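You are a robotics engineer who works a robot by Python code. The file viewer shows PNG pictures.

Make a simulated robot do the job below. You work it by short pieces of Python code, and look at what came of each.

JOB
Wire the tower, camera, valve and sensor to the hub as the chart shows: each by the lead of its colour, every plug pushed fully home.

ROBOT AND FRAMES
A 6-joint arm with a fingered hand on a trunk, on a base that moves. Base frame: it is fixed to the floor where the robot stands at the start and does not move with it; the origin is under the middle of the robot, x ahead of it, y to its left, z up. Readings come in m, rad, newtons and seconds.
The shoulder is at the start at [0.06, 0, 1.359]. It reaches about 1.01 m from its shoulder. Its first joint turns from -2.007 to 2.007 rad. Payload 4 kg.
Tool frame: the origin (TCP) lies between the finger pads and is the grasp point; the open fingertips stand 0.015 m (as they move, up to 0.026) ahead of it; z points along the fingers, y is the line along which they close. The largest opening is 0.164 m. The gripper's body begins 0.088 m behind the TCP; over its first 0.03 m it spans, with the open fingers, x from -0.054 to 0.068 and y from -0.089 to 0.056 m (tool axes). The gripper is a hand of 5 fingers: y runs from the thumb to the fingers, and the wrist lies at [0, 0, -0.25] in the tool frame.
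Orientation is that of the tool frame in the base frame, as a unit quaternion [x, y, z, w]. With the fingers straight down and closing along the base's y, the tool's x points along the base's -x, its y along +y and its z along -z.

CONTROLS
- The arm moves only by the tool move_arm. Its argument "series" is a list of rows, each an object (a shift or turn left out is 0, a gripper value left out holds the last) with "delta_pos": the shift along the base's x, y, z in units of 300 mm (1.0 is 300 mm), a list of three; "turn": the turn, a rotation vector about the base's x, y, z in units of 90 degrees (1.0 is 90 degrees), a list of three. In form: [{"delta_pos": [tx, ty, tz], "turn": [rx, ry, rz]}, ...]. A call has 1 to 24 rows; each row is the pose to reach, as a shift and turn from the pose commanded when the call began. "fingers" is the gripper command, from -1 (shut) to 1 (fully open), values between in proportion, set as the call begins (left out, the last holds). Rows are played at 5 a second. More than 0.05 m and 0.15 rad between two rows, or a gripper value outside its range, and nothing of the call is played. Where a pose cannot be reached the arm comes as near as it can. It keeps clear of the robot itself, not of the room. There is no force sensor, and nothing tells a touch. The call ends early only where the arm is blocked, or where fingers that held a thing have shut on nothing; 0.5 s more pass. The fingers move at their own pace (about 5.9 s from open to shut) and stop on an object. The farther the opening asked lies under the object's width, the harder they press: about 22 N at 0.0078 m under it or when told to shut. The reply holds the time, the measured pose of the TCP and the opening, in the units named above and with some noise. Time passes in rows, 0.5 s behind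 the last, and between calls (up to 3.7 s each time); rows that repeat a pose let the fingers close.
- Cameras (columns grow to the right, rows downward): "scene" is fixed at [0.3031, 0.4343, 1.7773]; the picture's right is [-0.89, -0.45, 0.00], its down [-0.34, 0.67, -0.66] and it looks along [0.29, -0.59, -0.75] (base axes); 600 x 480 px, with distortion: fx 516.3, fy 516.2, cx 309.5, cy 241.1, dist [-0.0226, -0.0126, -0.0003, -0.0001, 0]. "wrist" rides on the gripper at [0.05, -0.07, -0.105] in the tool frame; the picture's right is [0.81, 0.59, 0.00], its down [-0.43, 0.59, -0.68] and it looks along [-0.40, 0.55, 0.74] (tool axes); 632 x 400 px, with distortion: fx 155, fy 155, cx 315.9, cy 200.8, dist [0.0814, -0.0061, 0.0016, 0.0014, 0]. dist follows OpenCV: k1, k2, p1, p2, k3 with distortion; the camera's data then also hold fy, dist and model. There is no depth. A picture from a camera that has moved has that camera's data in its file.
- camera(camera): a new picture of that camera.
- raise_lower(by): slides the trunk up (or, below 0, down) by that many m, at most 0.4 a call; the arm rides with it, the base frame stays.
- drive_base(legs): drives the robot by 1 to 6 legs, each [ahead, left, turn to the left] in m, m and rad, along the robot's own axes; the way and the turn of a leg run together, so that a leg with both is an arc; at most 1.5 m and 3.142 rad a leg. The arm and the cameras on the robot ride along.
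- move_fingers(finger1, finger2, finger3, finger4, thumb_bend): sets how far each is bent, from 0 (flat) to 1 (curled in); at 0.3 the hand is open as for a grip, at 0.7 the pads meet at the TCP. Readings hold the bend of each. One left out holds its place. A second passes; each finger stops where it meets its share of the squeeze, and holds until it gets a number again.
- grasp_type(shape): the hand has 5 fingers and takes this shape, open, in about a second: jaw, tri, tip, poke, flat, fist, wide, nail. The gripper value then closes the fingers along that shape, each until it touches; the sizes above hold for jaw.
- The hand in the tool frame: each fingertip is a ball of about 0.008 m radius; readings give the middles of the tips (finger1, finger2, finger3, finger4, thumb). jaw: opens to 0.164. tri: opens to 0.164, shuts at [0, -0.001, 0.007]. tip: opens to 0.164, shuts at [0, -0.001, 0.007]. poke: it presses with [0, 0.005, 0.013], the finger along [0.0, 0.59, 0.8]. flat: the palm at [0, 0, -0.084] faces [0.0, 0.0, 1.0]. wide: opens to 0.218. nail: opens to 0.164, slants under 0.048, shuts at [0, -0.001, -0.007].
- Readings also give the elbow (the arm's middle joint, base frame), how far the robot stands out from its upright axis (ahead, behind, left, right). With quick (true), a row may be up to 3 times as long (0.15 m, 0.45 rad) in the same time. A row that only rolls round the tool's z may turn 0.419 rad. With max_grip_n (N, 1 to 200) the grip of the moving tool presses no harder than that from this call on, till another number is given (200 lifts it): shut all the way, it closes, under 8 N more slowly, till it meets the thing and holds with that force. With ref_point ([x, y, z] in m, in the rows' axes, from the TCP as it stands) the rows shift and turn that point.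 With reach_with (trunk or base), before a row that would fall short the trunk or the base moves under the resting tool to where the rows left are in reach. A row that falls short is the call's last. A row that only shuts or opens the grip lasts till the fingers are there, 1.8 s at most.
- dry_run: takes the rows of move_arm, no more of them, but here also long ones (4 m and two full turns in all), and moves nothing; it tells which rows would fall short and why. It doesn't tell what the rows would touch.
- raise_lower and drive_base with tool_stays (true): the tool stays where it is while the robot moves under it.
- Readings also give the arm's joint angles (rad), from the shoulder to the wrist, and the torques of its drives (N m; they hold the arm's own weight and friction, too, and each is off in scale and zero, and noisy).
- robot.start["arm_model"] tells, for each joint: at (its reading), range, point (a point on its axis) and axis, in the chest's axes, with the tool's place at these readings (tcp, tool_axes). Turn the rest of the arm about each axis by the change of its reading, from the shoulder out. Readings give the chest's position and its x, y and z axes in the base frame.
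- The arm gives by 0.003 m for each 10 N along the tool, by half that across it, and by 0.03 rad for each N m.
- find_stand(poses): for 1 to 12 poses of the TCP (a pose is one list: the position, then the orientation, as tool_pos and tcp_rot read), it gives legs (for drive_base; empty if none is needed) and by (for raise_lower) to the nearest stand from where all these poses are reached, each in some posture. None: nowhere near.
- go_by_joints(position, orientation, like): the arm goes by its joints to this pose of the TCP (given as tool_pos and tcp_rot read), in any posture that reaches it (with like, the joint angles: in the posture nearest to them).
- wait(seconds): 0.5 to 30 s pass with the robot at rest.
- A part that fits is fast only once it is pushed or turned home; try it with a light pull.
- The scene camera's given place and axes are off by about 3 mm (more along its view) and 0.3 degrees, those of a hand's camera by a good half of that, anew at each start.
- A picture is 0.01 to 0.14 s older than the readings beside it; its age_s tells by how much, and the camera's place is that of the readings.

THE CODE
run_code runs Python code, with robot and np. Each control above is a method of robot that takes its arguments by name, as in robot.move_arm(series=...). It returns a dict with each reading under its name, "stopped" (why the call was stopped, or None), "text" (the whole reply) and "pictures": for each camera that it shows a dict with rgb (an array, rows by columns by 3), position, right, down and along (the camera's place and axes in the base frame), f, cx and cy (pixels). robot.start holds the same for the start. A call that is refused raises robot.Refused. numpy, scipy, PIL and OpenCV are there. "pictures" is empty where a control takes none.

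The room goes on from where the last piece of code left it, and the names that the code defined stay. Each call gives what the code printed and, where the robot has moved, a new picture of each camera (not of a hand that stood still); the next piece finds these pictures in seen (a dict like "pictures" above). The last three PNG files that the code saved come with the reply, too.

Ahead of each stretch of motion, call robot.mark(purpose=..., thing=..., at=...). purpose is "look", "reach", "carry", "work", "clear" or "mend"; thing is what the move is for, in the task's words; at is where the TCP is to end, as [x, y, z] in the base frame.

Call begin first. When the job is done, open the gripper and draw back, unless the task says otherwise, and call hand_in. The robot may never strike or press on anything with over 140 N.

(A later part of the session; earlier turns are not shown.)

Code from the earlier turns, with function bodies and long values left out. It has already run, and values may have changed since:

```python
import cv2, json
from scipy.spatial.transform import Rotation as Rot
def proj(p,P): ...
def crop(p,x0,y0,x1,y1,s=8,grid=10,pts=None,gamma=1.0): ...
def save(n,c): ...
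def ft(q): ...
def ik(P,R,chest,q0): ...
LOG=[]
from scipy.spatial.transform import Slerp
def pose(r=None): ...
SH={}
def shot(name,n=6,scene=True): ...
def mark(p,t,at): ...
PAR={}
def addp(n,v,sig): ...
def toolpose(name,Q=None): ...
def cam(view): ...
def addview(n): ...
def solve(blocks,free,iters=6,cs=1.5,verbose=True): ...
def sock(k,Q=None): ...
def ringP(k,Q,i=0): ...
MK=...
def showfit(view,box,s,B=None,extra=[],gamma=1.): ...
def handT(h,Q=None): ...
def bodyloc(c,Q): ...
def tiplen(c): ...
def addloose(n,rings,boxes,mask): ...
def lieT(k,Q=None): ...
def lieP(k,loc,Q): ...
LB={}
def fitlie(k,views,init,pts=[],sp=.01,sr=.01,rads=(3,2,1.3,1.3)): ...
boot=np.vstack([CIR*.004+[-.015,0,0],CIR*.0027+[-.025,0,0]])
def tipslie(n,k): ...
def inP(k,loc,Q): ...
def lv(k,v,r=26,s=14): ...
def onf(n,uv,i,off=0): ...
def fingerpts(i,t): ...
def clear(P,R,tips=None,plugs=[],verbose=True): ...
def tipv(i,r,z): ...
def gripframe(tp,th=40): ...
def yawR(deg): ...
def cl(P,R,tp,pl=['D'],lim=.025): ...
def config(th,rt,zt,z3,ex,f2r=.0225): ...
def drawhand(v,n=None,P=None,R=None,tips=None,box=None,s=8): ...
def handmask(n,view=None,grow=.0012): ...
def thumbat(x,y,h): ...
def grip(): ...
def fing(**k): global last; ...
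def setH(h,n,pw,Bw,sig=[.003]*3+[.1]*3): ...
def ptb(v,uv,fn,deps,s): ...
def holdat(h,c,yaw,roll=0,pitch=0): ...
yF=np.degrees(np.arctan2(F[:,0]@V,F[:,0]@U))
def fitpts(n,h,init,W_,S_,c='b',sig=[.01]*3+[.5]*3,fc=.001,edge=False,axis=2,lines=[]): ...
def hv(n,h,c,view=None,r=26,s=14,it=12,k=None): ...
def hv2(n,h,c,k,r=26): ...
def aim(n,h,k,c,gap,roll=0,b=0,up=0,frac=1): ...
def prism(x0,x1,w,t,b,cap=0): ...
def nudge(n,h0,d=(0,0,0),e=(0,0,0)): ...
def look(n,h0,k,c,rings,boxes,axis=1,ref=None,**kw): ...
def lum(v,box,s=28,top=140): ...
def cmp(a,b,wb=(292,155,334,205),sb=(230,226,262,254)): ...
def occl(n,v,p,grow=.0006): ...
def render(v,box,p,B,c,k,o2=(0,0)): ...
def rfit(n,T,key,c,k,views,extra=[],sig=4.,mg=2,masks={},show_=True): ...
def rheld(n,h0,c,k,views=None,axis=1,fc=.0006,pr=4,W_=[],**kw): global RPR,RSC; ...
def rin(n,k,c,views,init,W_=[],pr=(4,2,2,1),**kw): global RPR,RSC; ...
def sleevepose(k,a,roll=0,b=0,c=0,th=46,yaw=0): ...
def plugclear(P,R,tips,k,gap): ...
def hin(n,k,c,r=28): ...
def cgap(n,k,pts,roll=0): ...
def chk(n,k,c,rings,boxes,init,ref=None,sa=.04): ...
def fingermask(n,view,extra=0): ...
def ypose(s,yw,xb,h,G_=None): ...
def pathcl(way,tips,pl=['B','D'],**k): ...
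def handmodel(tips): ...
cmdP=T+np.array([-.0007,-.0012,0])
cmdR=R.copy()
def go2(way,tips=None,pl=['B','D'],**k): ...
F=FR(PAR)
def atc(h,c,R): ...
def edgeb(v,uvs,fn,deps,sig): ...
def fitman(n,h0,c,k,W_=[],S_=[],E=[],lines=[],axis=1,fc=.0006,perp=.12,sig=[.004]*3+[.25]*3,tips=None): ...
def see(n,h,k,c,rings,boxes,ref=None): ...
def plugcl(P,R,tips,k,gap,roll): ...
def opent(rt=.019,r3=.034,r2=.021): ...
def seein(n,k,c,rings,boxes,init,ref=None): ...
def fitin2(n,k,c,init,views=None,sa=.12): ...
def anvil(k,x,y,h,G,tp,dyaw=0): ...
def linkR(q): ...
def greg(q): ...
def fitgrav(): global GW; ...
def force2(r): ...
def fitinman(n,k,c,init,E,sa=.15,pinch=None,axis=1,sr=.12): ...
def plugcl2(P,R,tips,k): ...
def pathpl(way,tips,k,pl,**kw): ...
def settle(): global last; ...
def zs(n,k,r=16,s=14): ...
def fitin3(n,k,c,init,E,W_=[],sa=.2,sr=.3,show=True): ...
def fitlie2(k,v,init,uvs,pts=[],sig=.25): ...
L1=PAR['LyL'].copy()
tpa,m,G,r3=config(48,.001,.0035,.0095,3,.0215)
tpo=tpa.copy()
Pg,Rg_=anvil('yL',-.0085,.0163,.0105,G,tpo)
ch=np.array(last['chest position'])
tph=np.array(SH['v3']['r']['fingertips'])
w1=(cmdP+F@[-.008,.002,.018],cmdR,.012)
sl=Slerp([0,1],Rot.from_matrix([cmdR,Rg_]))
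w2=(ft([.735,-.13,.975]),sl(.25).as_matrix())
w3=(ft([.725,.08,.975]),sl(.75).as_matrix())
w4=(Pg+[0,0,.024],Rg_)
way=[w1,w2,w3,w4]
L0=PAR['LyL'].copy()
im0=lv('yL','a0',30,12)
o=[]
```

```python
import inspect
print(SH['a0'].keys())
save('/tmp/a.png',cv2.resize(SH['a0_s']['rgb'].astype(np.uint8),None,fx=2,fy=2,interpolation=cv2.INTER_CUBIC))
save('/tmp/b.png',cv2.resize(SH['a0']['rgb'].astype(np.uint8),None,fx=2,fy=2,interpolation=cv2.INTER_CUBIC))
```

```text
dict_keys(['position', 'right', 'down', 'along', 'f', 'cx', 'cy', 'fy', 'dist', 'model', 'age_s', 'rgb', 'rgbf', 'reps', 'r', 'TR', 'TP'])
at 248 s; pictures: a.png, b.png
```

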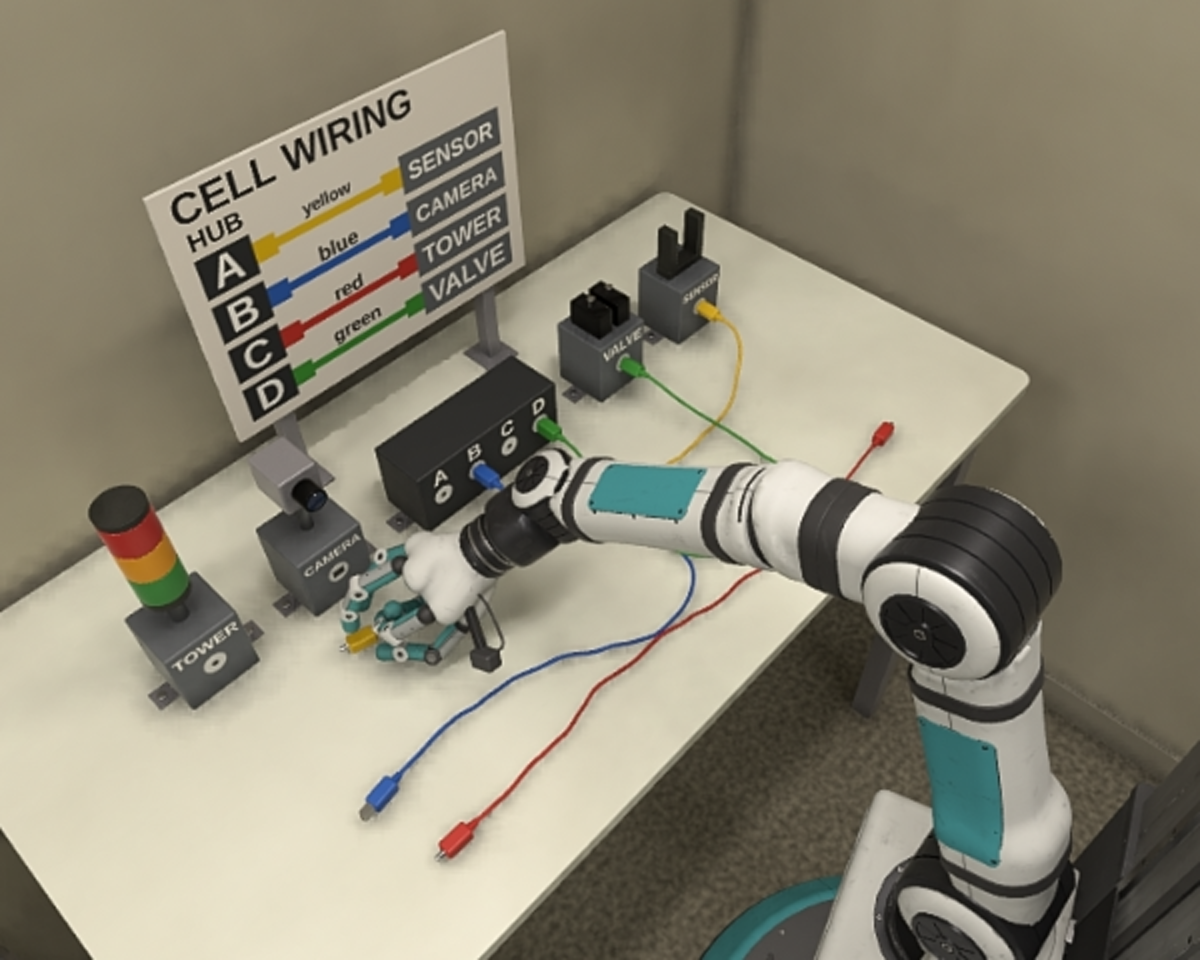

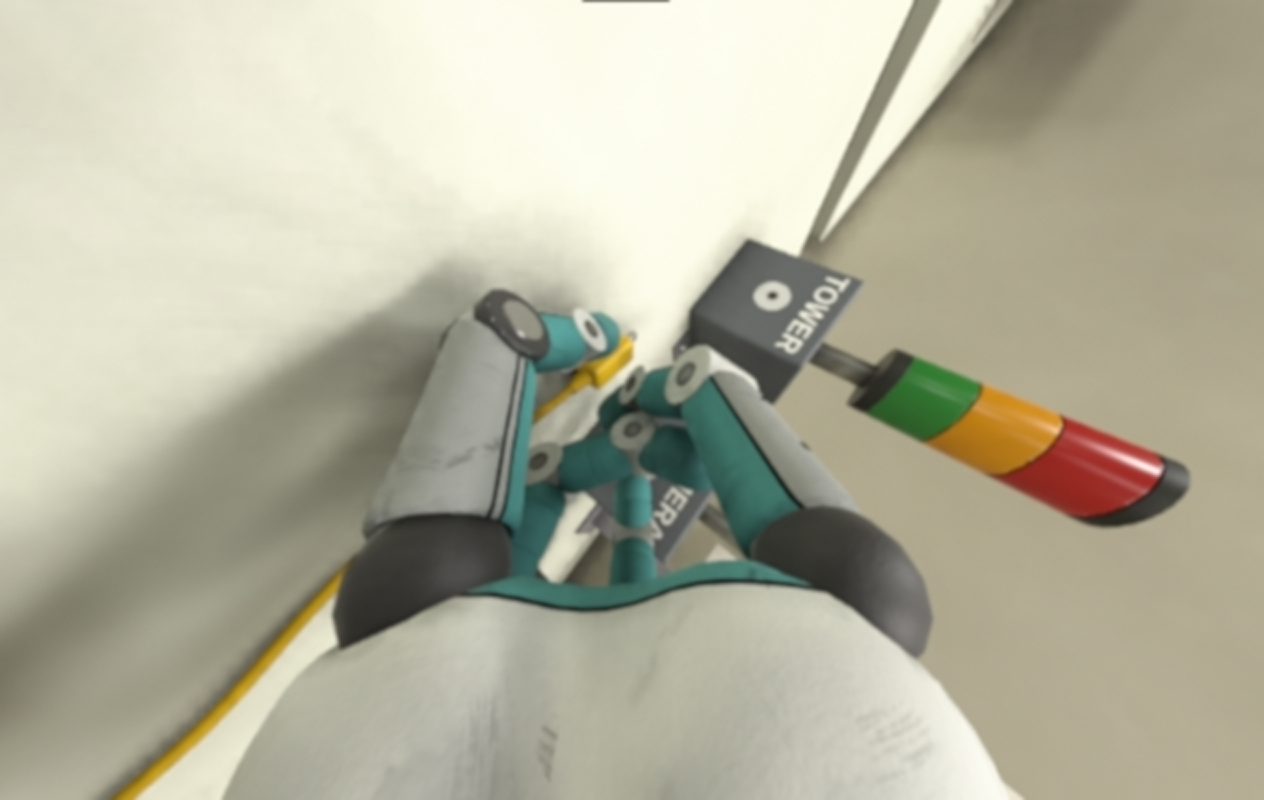

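```python
p,B=lieT('yL')
mark('reach','yellow plug',cmdP+B@[.002,-.0006,-.0235])
fing(thumb_bend=.785)
shot('a1');addview('a1');tipslie('a1','yL')
print(((pose()[0]-cmdP)@B*1e3).round(1))
```

```text
t 248.4 None bend [0.83, 0.63, 0.57, 1.0, 0.73] f3 [-20.3  27.9   7.5] r34.5 th [-0.3  0.6  0.8] d34.5
tips in plug f1,f2,f3,th [[-26.5, 8.3, 34.9], [5.4, 8.2, 42.1], [-12.1, -18.9, 29.7], [-11.5, 15.6, 28.1]]
[-2.2 -1.4  0.5]
at 248 s; pictures: scene, wrist
```

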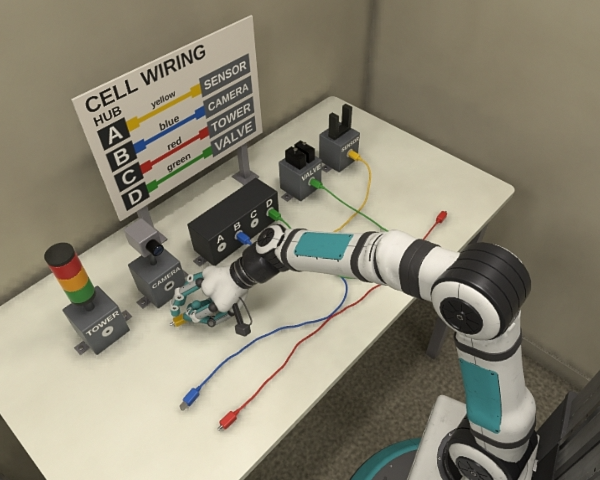

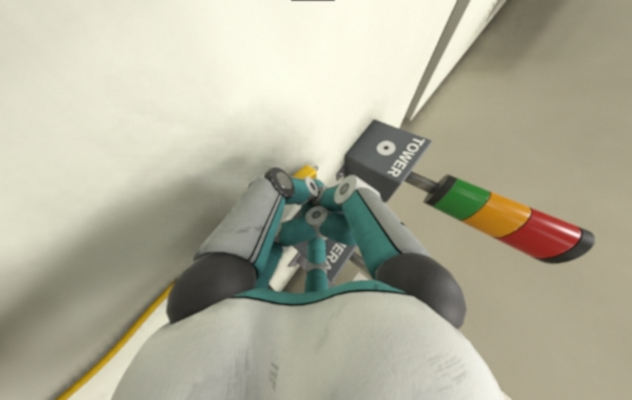

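```python
pb=None
for r in LOG[-260:]:
    if 'bend' in r and r['bend']!=pb and r['bend'][4]>.72:
        t=np.array(r['fingertips'])*1e3;print(r['time'],r['bend'],t[0].round(1),t[2].round(1),t[4].round(1))
    pb=r.get('bend')
```

```text
46.2 [0.83, 0.62, 0.59, 1.0, 0.78] [-11.3   5.8 -12.7] [-13.   23.5  11.7] [0.3 1.5 1.3]
48.7 [0.83, 0.61, 0.59, 1.0, 0.8] [-10.8   6.  -14.2] [-14.6  22.7  11.8] [-0.1  2.2  2.5]
59.1 [0.82, 0.64, 0.6, 1.0, 0.77] [-10.6   4.3 -13.2] [-7.8 21.2 12.5] [ 0.3 -1.5  2.9]
63.3 [0.83, 0.64, 0.6, 1.0, 0.77] [-11.    5.7 -13.1] [-8.  23.4 13.3] [0.1 0.  2.4]
69.8 [0.83, 0.64, 0.59, 1.0, 0.77] [-11.    5.7 -13.1] [-12.   21.6  13.7] [-0.4  0.5  2.9]
70.7 [0.83, 0.64, 0.58, 1.0, 0.77] [-11.    5.7 -13.1] [-16.4  20.4  14.3] [-0.2 -0.5  1.8]
71.3 [0.83, 0.64, 0.59, 1.0, 0.77] [-11.    5.7 -13.1] [-15.9  19.4  14.5] [-0.2 -0.5  1.8]
86.9 [0.83, 0.6, 0.61, 1.0, 0.76] [-10.7   5.5 -14.3] [-15.3  20.6   7.1] [0.1 0.6 0.5]
87.9 [0.83, 0.6, 0.61, 1.0, 0.78] [-11.6   5.9 -14.2] [-15.3  20.6   7.1] [ 0.2  2.  -1.2]
89.7 [0.84, 0.6, 0.61, 1.0, 0.77] [-12.2   6.4 -15. ] [-15.3  20.6   7.1] [ 0.2  2.5 -2.1]
90.8 [0.84, 0.6, 0.61, 1.0, 0.79] [-12.2   6.4 -15. ] [-15.3  20.6   7.1] [ 0.2  2.5 -2.1]
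96.2 [0.82, 0.6, 0.69, 1.0, 0.75] [-11.1   4.4 -12.8] [-3.4 10.1  7. ] [ 0.1 -5.6  6.2]
117.1 [0.82, 0.62, 0.59, 1.0, 0.73] [-10.9   4.3 -13. ] [-14.5  20.7  11. ] [-0.4 -2.6  3.2]
120.4 [0.83, 0.62, 0.58, 1.0, 0.77] [-10.7   5.  -14. ] [-16.5  21.8  13.3] [-0.3  1.   0. ]
123.6 [0.83, 0.62, 0.59, 1.0, 0.74] [-10.7   5.  -14. ] [-16.5  20.6  13.2] [ 0.2 -1.1  0.4]
129.0 [0.82, 0.62, 0.59, 1.0, 0.77] [-11.4   5.5 -13.6] [-16.1  21.4  12.7] [0.7 0.1 2.1]
130.4 [0.83, 0.62, 0.58, 1.0, 0.78] [-12.4   5.7 -14. ] [-16.5  22.9  13.1] [ 0.1  2.2 -0.5]
133.0 [0.83, 0.62, 0.58, 1.0, 0.77] [-13.1   5.  -13.7] [-16.6  23.6  12.8] [ 0.   1.9 -0.7]
134.5 [0.84, 0.62, 0.58, 1.0, 0.78] [-11.4   6.2 -15.1] [-16.6  23.6  12.8] [ 0.1  3.  -2. ]
136.3 [0.84, 0.62, 0.58, 1.0, 0.76] [-13.3   3.2 -15. ] [-15.9  22.6  12.9] [ 0.2  1.3 -1.4]
152.5 [0.83, 0.62, 0.68, 1.0, 0.74] [-11.2   3.7 -13.1] [-6.   9.9  6.4] [-0.4 -5.8  5.3]
165.5 [0.82, 0.63, 0.61, 1.0, 0.74] [-10.5   4.1 -11.3] [-12.4  20.4  11.5] [ 0.  -4.2  5.8]
166.4 [0.82, 0.63, 0.6, 1.0, 0.74] [-10.4   2.7 -11.2] [-13.   21.3  11.6] [ 0.  -4.2  5.8]
170.3 [0.82, 0.65, 0.6, 1.0, 0.75] [ -9.8   3.  -11.6] [-13.6  20.2  11.8] [-0.2 -3.   4. ]
173.0 [0.82, 0.65, 0.59, 1.0, 0.76] [-11.9   5.  -12.8] [-16.2  19.   11.7] [ 0.1 -1.7  3. ]
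175.6 [0.83, 0.65, 0.59, 1.0, 0.76] [-11.6   4.7 -12.5] [-18.8  18.9  12.6] [ 0.1 -1.7  3. ]
186.2 [0.82, 0.63, 0.67, 1.0, 0.75] [ -9.7   2.7 -11.8] [-5.1 11.3  8.3] [ 0.  -3.4  2.6]
191.3 [0.83, 0.63, 0.57, 1.0, 0.73] [-11.1   7.8 -14. ] [-20.4  27.9   5.9] [-0.3  0.1  1.6]
192.4 [0.83, 0.63, 0.57, 1.0, 0.75] [-10.5   5.6 -14.1] [-20.4  27.9   5.9] [0.5 0.9 0.4]
193.8 [0.83, 0.63, 0.58, 1.0, 0.78] [-10.5   5.6 -14.1] [-17.8  24.2  12.4] [ 0.7  1.6 -0.6]
199.6 [0.83, 0.63, 0.58, 1.0, 0.77] [-12.3   4.6 -13.7] [-18.   22.3  12.6] [ 0.7  1.6 -0.6]
201.1 [0.83, 0.63, 0.58, 1.0, 0.76] [-11.7   6.5 -15.1] [-19.   20.7  12.6] [ 0.7  1.6 -0.6]
202.7 [0.83, 0.63, 0.58, 1.0, 0.77] [-11.7   6.5 -15.1] [-19.   20.7  12.6] [ 0.7  1.6 -0.6]
204.1 [0.84, 0.64, 0.58, 1.0, 0.75] [-11.7   6.5 -15.1] [-19.5  20.8  13. ] [-0.2  2.2 -1.2]
206.2 [0.84, 0.64, 0.57, 1.0, 0.78] [-11.8   6.6 -16.7] [-19.8  20.8  13.8] [-0.3  3.5 -2. ]
207.6 [0.85, 0.64, 0.57, 1.0, 0.79] [-13.3   6.  -17.5] [-19.8  20.8  13.8] [-0.3  3.5 -2. ]
208.5 [0.84, 0.63, 0.57, 1.0, 0.76] [-13.1   4.2 -16.8] [-18.7  22.5  14. ] [ 0.4  2.3 -1.9]
219.6 [0.82, 0.61, 0.68, 1.0, 0.78] [-10.1   2.8 -10.9] [-5.  11.1  7.1] [ 0.6 -4.1  6.1]
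221.1 [0.83, 0.61, 0.68, 1.0, 0.77] [-11.    5.5 -12.6] [-4.6 10.9  7.2] [ 0.   1.4 -0.1]
248.4 [0.83, 0.63, 0.57, 1.0, 0.73] [-10.3   6.6 -12.9] [-20.3  27.9   7.5] [-0.3  0.6  0.8]
at 248 s; pictures: none, as the robot has not moved
```

```python
p,B=lieT('yL')
go2([(cmdP+B@[.002,.0004,-.0242],cmdR)],step=.009)
shot('a2');addview('a2');tipslie('a2','yL');print(force2(last),force2(SH['a1']['r']))
x,y=proj(cam('a2_s'),p[None])[0].astype(int);X,Y=proj(cam('a2'),p[None])[0].astype(int)
save('/tmp/a.png',np.hstack([crop(SH['a2_s'],x-25,y-25,x+25,y+25,14),crop(SH['a2'],X-25,Y-25,X+25,Y+25,14)]))
```

```text
3 rows min [ 0.24  0.24  0.    1.93  1.2   0.74 -1.11] max [ 0.25  0.26  0.    1.94  1.24  0.75 -1.06] maxstep 0.03 err 0.0
 rows 3 err mm uvz [ 0.9 -1.4  0.1] mrad [ 1.4  1.  -3.9]
tips in plug f1,f2,f3,th [[-24.6, 8.8, 10.0], [8.4, 8.6, 17.5], [-9.1, -18.4, 5.0], [-8.3, 15.8, 4.7]]
[ 1.2  1.1 -0.8] [-0.5 -0.4  0.6]
at 250 s; pictures: scene, wrist, a.png
```

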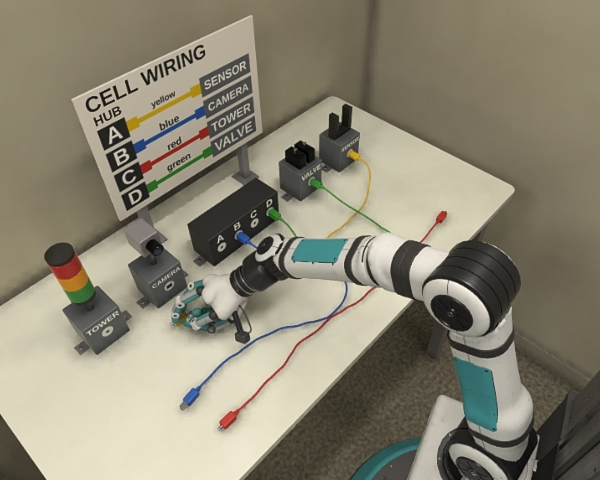

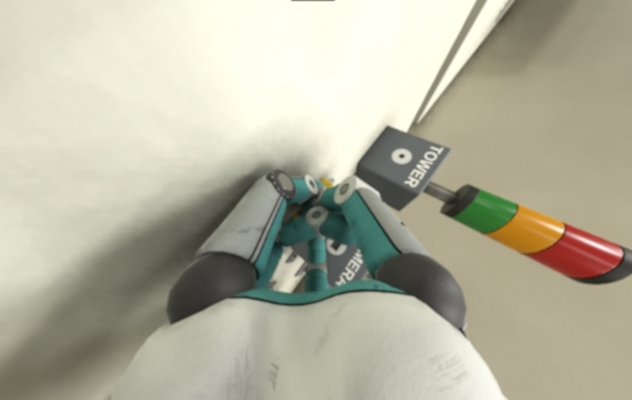

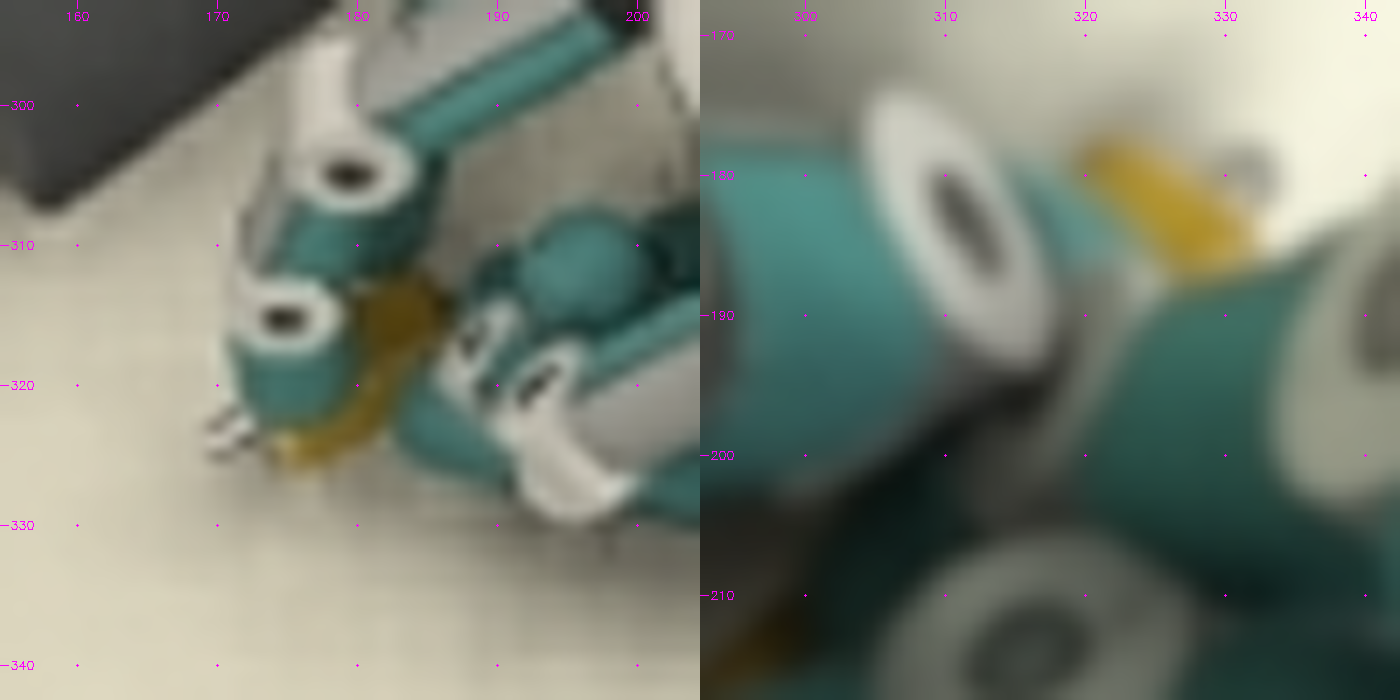

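```python
grip();T,R=toolpose('a2')
for t in([-17.8,24.2,12.4],[-16.5,21.8,13.3],[.7,1.6,-.6],[-.3,1,0],[.1,-1.7,3]): print(((T+R@np.array(t)/1e3-p)@B*1e3).round(1))
```

```text
bend [0.83, 0.63, 0.57, 1.0, 0.74] f3 [-20.3  27.9   7.5] r34.5 th [0.3 1.5 0.2] d34.3
[ -4.8 -15.3   1.1]
[ -3.9 -12.9  -0.2]
[-8.6 16.2  5.5]
[-8.9 15.9  4.2]
[-7.1 17.5  1. ]
at 250 s; pictures: none, as the robot has not moved
```

```python
fing(finger3=.69)
shot('a3');addview('a3');tipslie('a3','yL');print(force2(last))
save('/tmp/a.png',np.vstack([np.hstack([crop(SH[n+'_s'],x-25,y-20,x+25,y+20,12),crop(SH[n],X-25,Y-20,X+25,Y+20,12)]) for n in('a2','a3')]))
```

```text
t 250.9 None bend [0.83, 0.63, 0.58, 1.0, 0.78] f3 [-17.   24.   12.3] r29.4 th [-0.6  2.  -0.6] d30.3
tips in plug f1,f2,f3,th [[-24.7, 8.8, 10.3], [8.3, 8.6, 17.8], [-4.5, -14.7, 1.8], [-9.4, 15.0, 5.4]]
[ 0.8  0.6 -1. ]
at 251 s; pictures: scene, wrist, a.png
```

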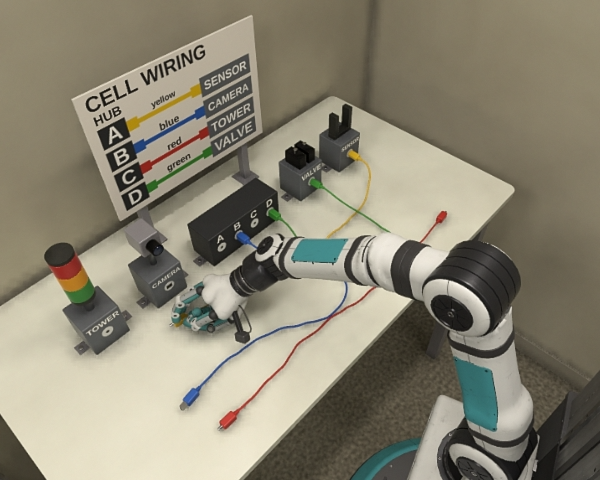

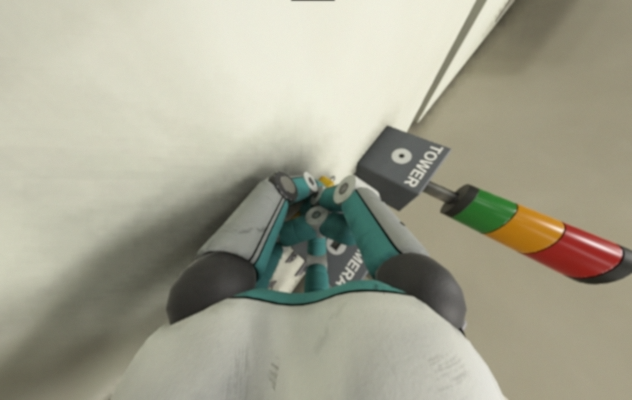

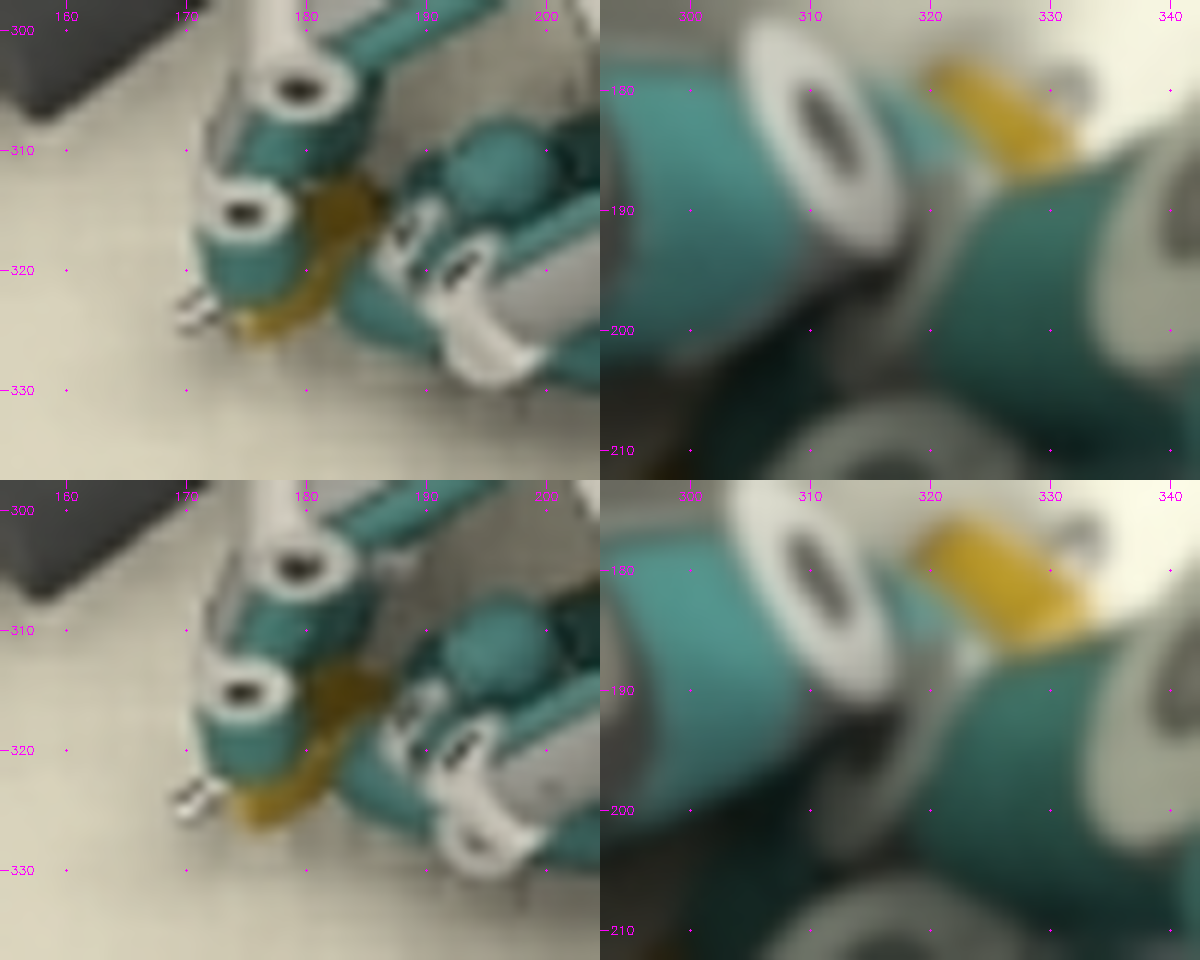

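```python
setH('Ha','a3',*lieT('yL'))
save('/tmp/a.png',np.vstack([hv('a3','Ha','y',r=20,s=16),hv('a3','Ha','y','a3_s',r=20,s=16)]))
tp=np.array(last['fingertips'])
for roll in(35,45,50,55):
    Pd,Rd=holdat('Ha',sock('A')+F@[-.008-tiplen('y'),0,0],yF,roll)
    Pe,Re=holdat('Ha',sock('A')+F@[.002-tiplen('y'),0,0],yF,roll)
    Pm,Rm=holdat('Ha',ft([.745,.16,PAR['zt'][0]+.052]),30,roll*.6)
    Pn,Rn=holdat('Ha',sock('A')+F@[-.03-tiplen('y'),.01,.003],yF,roll)
    way=[(cmdP+[0,0,.012],cmdR,.008),(Pm,Rm),(Pn,Rn),(Pd,Rd,.012)]
    print(roll,cl(Pe,Re,tp,['B','D']));pathcl(way,tp,['B','D'])
```

```text
35 {'hub': (7.2, 'f2'), 'plugB': (5.3, 'f3')}
{'table': (5.9, 'f3', 0), 'plugB': (10.7, 'f3', 14), 'hub': (17.2, 'f2', 14)}
15 rows min [ 0.23  0.    0.    1.94  0.78  0.24 -1.09] max [0.31 0.25 0.   2.1  1.23 0.74 0.61] maxstep 0.21 err 0.0
45 {'hub': (7.2, 'f2'), 'plugB': (5.2, 'f3')}
{'table': (5.8, 'f3', 0), 'plugB': (11.0, 'f3', 15), 'hub': (17.2, 'f2', 15)}
16 rows min [ 0.23  0.02  0.    1.93  1.03  0.36 -1.09] max [0.38 0.25 0.   2.09 1.23 0.74 0.3 ] maxstep 0.17 err 0.0
50 {'hub': (7.2, 'f2'), 'plugB': (5.4, 'f3')}
{'table': (5.9, 'f3', 0), 'plugB': (11.3, 'f3', 15), 'hub': (17.2, 'f2', 15)}
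16 rows min [ 0.24  0.04  0.    1.94  1.06  0.43 -1.09] max [0.41 0.25 0.   2.09 1.31 0.74 0.23] maxstep 0.16 err 0.0
55 {'hub': (7.2, 'f2'), 'plugB': (5.7, 'f3')}
{'table': (6.1, 'f3', 0), 'plugB': (11.9, 'f3', 15), 'hub': (17.2, 'f2', 15)}
16 rows min [ 0.24  0.05  0.    1.94  1.09  0.5  -1.09] max [0.44 0.25 0.   2.09 1.41 0.74 0.18] maxstep 0.16 err 0.0
at 251 s; pictures: a.png
```

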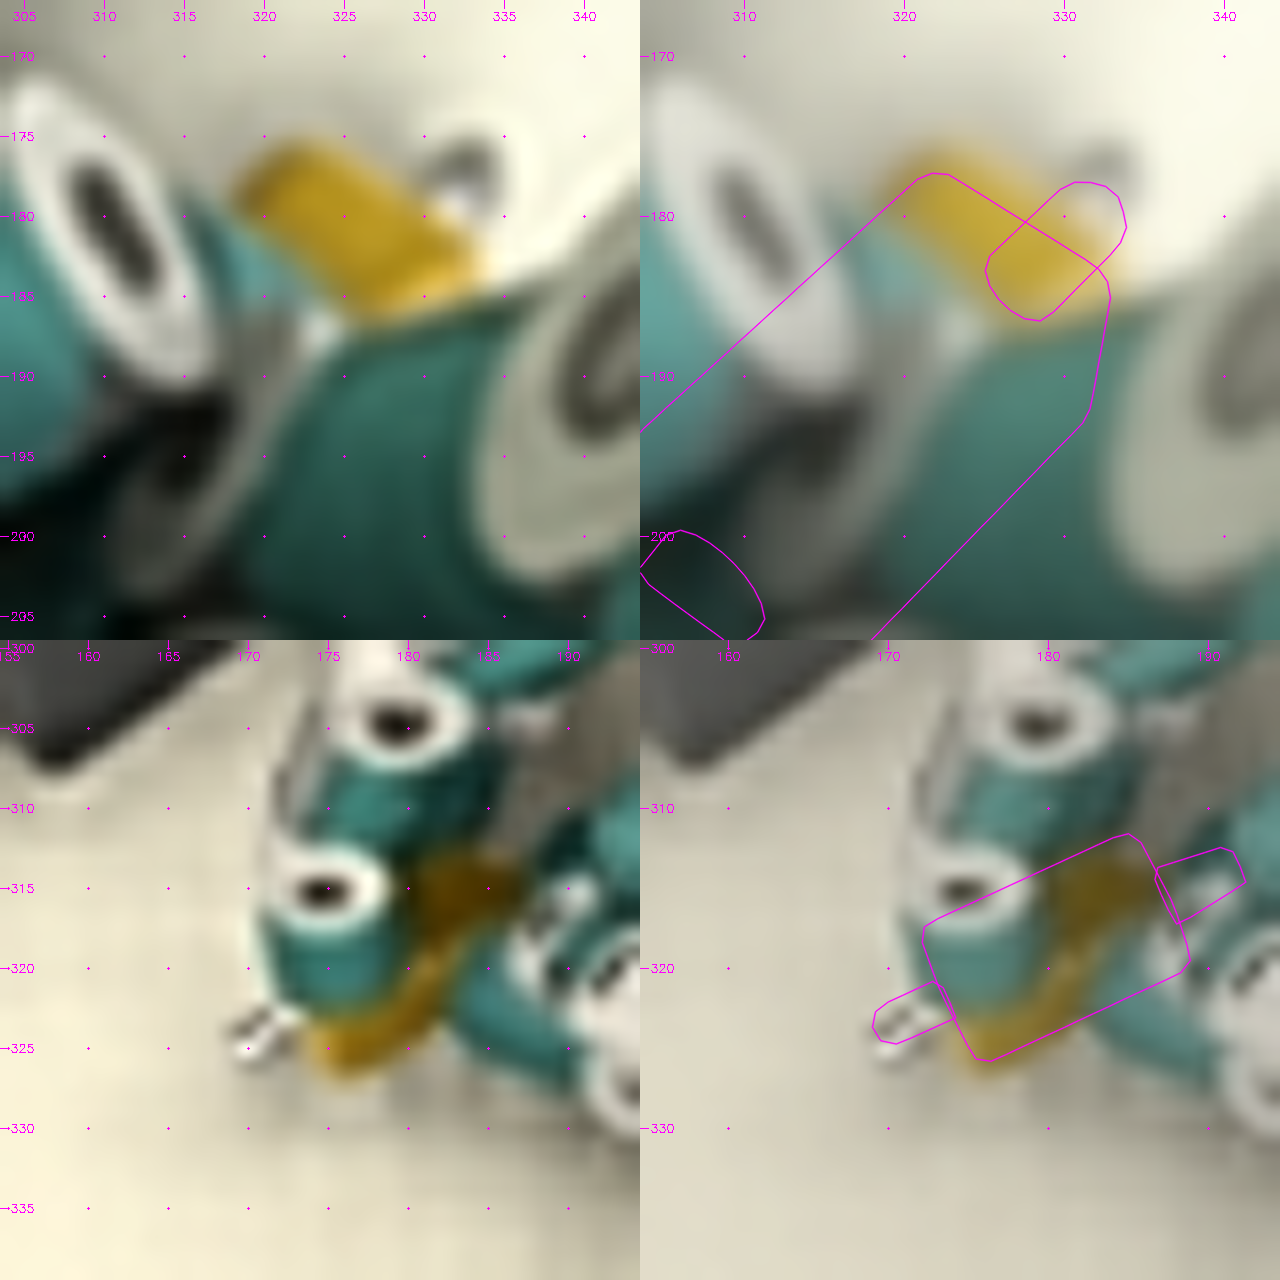

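```python
Pd,Rd=holdat('Ha',sock('A')+F@[-.008-tiplen('y'),0,0],yF,45)
mark('carry','yellow plug to hub socket A',Pd)
go2([(cmdP+F@[-.002,-.002,.014],cmdR)],step=.007);grip()
shot('a4');addview('a4')
save('/tmp/a.png',np.vstack([hv('a4','Ha','y',r=20,s=16),hv('a4','Ha','y','a4_s',r=20,s=16)]))
```

```text
3 rows min [ 0.24  0.23  0.    1.94  1.21  0.74 -1.09] max [ 0.25  0.25  0.    1.94  1.23  0.75 -1.06] maxstep 0.01 err 0.0
 rows 3 err mm uvz [ 1.2 -0.8 -0.2] mrad [ 1.4  1.  -3.9]
bend [0.83, 0.63, 0.58, 1.0, 0.78] f3 [-18.2  21.2  13.4] r27.9 th [0.  1.2 0.1] d30.1
at 252 s; pictures: scene, wrist, a.png
```

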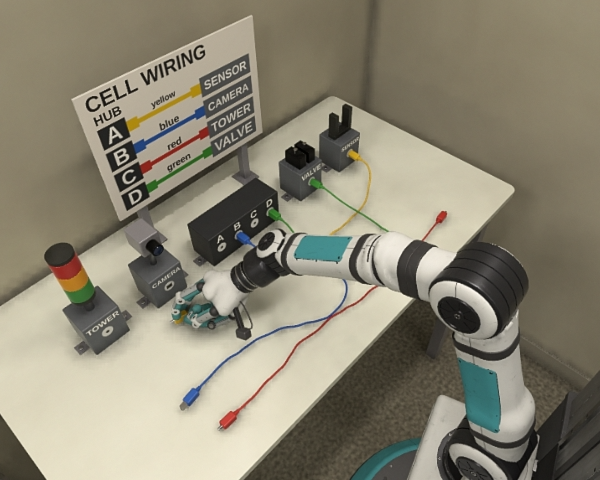

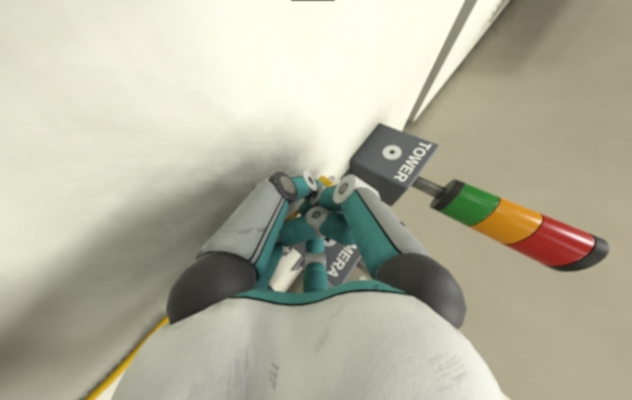

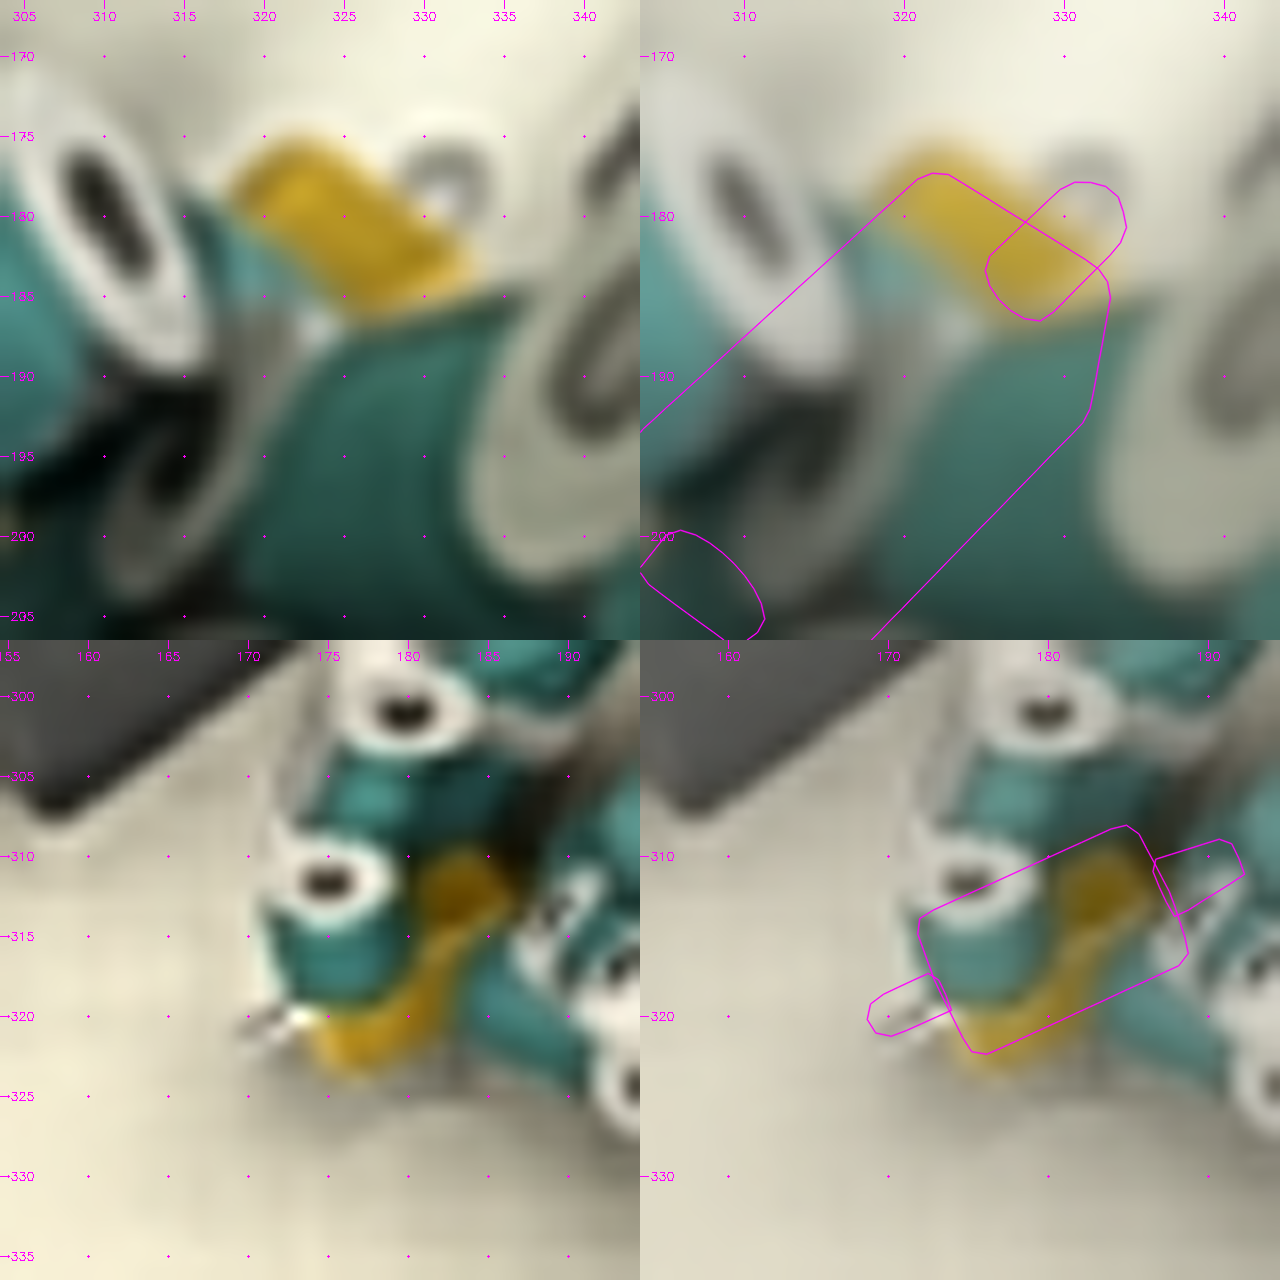

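```python
fitman('a4','Ha','y',None,W_=[((331.2,178.7),(22.25,0,0),.5)],S_=[((170.9,320.6),(22.25,0,0),.6)],
 E=[('','body',[(319.5,177.7),(321,176.3),(326,176.9),(332,181.3)],.6),('_s','body',[(179,322.6),(174.2,322)],.6)],sig=[.0015]*3+[.06]*3,perp=.3)
tp=np.array(last['fingertips']);roll=45
Pd,Rd=holdat('Ha4',sock('A')+F@[-.008-tiplen('y'),0,0],yF,roll)
Pm,Rm=holdat('Ha4',ft([.742,.16,PAR['zt'][0]+.05]),30,roll*.6)
Pn,Rn=holdat('Ha4',sock('A')+F@[-.028-tiplen('y'),.01,.003],yF+2,roll)
way=[(Pm,Rm),(Pn,Rn),(Pd,Rd,.01)]
go2(way,tp,['B','D'],step=.02,rstep=.11);grip()
see('a5','Ha4','A','y',['A','camera'],['hub','camera'])
```

```text
Ha4 [ -2.5 -12.7   0.7] [24.7  5.  -1.3] sd [0.5 0.5 0.7] [3.1 2.3 1.8] 
 res [[0.5, -0.1], [-1.2, 0.4], [-0.3, -0.3, 1.0, 0.1], [1.0, 0.6], [-0.2, -0.4, 0.4]]
 tips in plug f1,f2,f3,th [[-25.9, 9.3, 10.0], [7.6, 7.4, 18.1], [-5.9, -14.9, -0.5], [-9.3, 14.6, 4.7]]
{'table': (17.2, 'f3', 0), 'plugB': (12.3, 'f3', 15), 'hub': (18.0, 'f2', 15)}
16 rows min [ 0.25  0.01  0.    1.96  1.03  0.34 -1.01] max [0.37 0.21 0.   2.09 1.22 0.73 0.34] maxstep 0.16 err 0.0
16 rows min [ 0.25  0.01  0.    1.96  1.03  0.34 -1.01] max [0.37 0.21 0.   2.09 1.22 0.73 0.34] maxstep 0.16 err 0.0
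 rows 16 err mm uvz [ 0.8 -1.2 -0.1] mrad [-1.2  5.2  2.5]
bend [0.83, 0.63, 0.58, 1.0, 0.77] f3 [-18.2  21.2  13.4] r27.9 th [ 0.1  1.5 -0.7] d30.4
tip - socket (in, left, up) mm [-7.43 -1.69  0.19] yaw,pitch,roll [ 0.1  0.3 44.9] T [-0.3 -0.4  0.4  0.9 -1.7 -1.4]
at 256 s; pictures: scene, wrist, a.png, b.png
```

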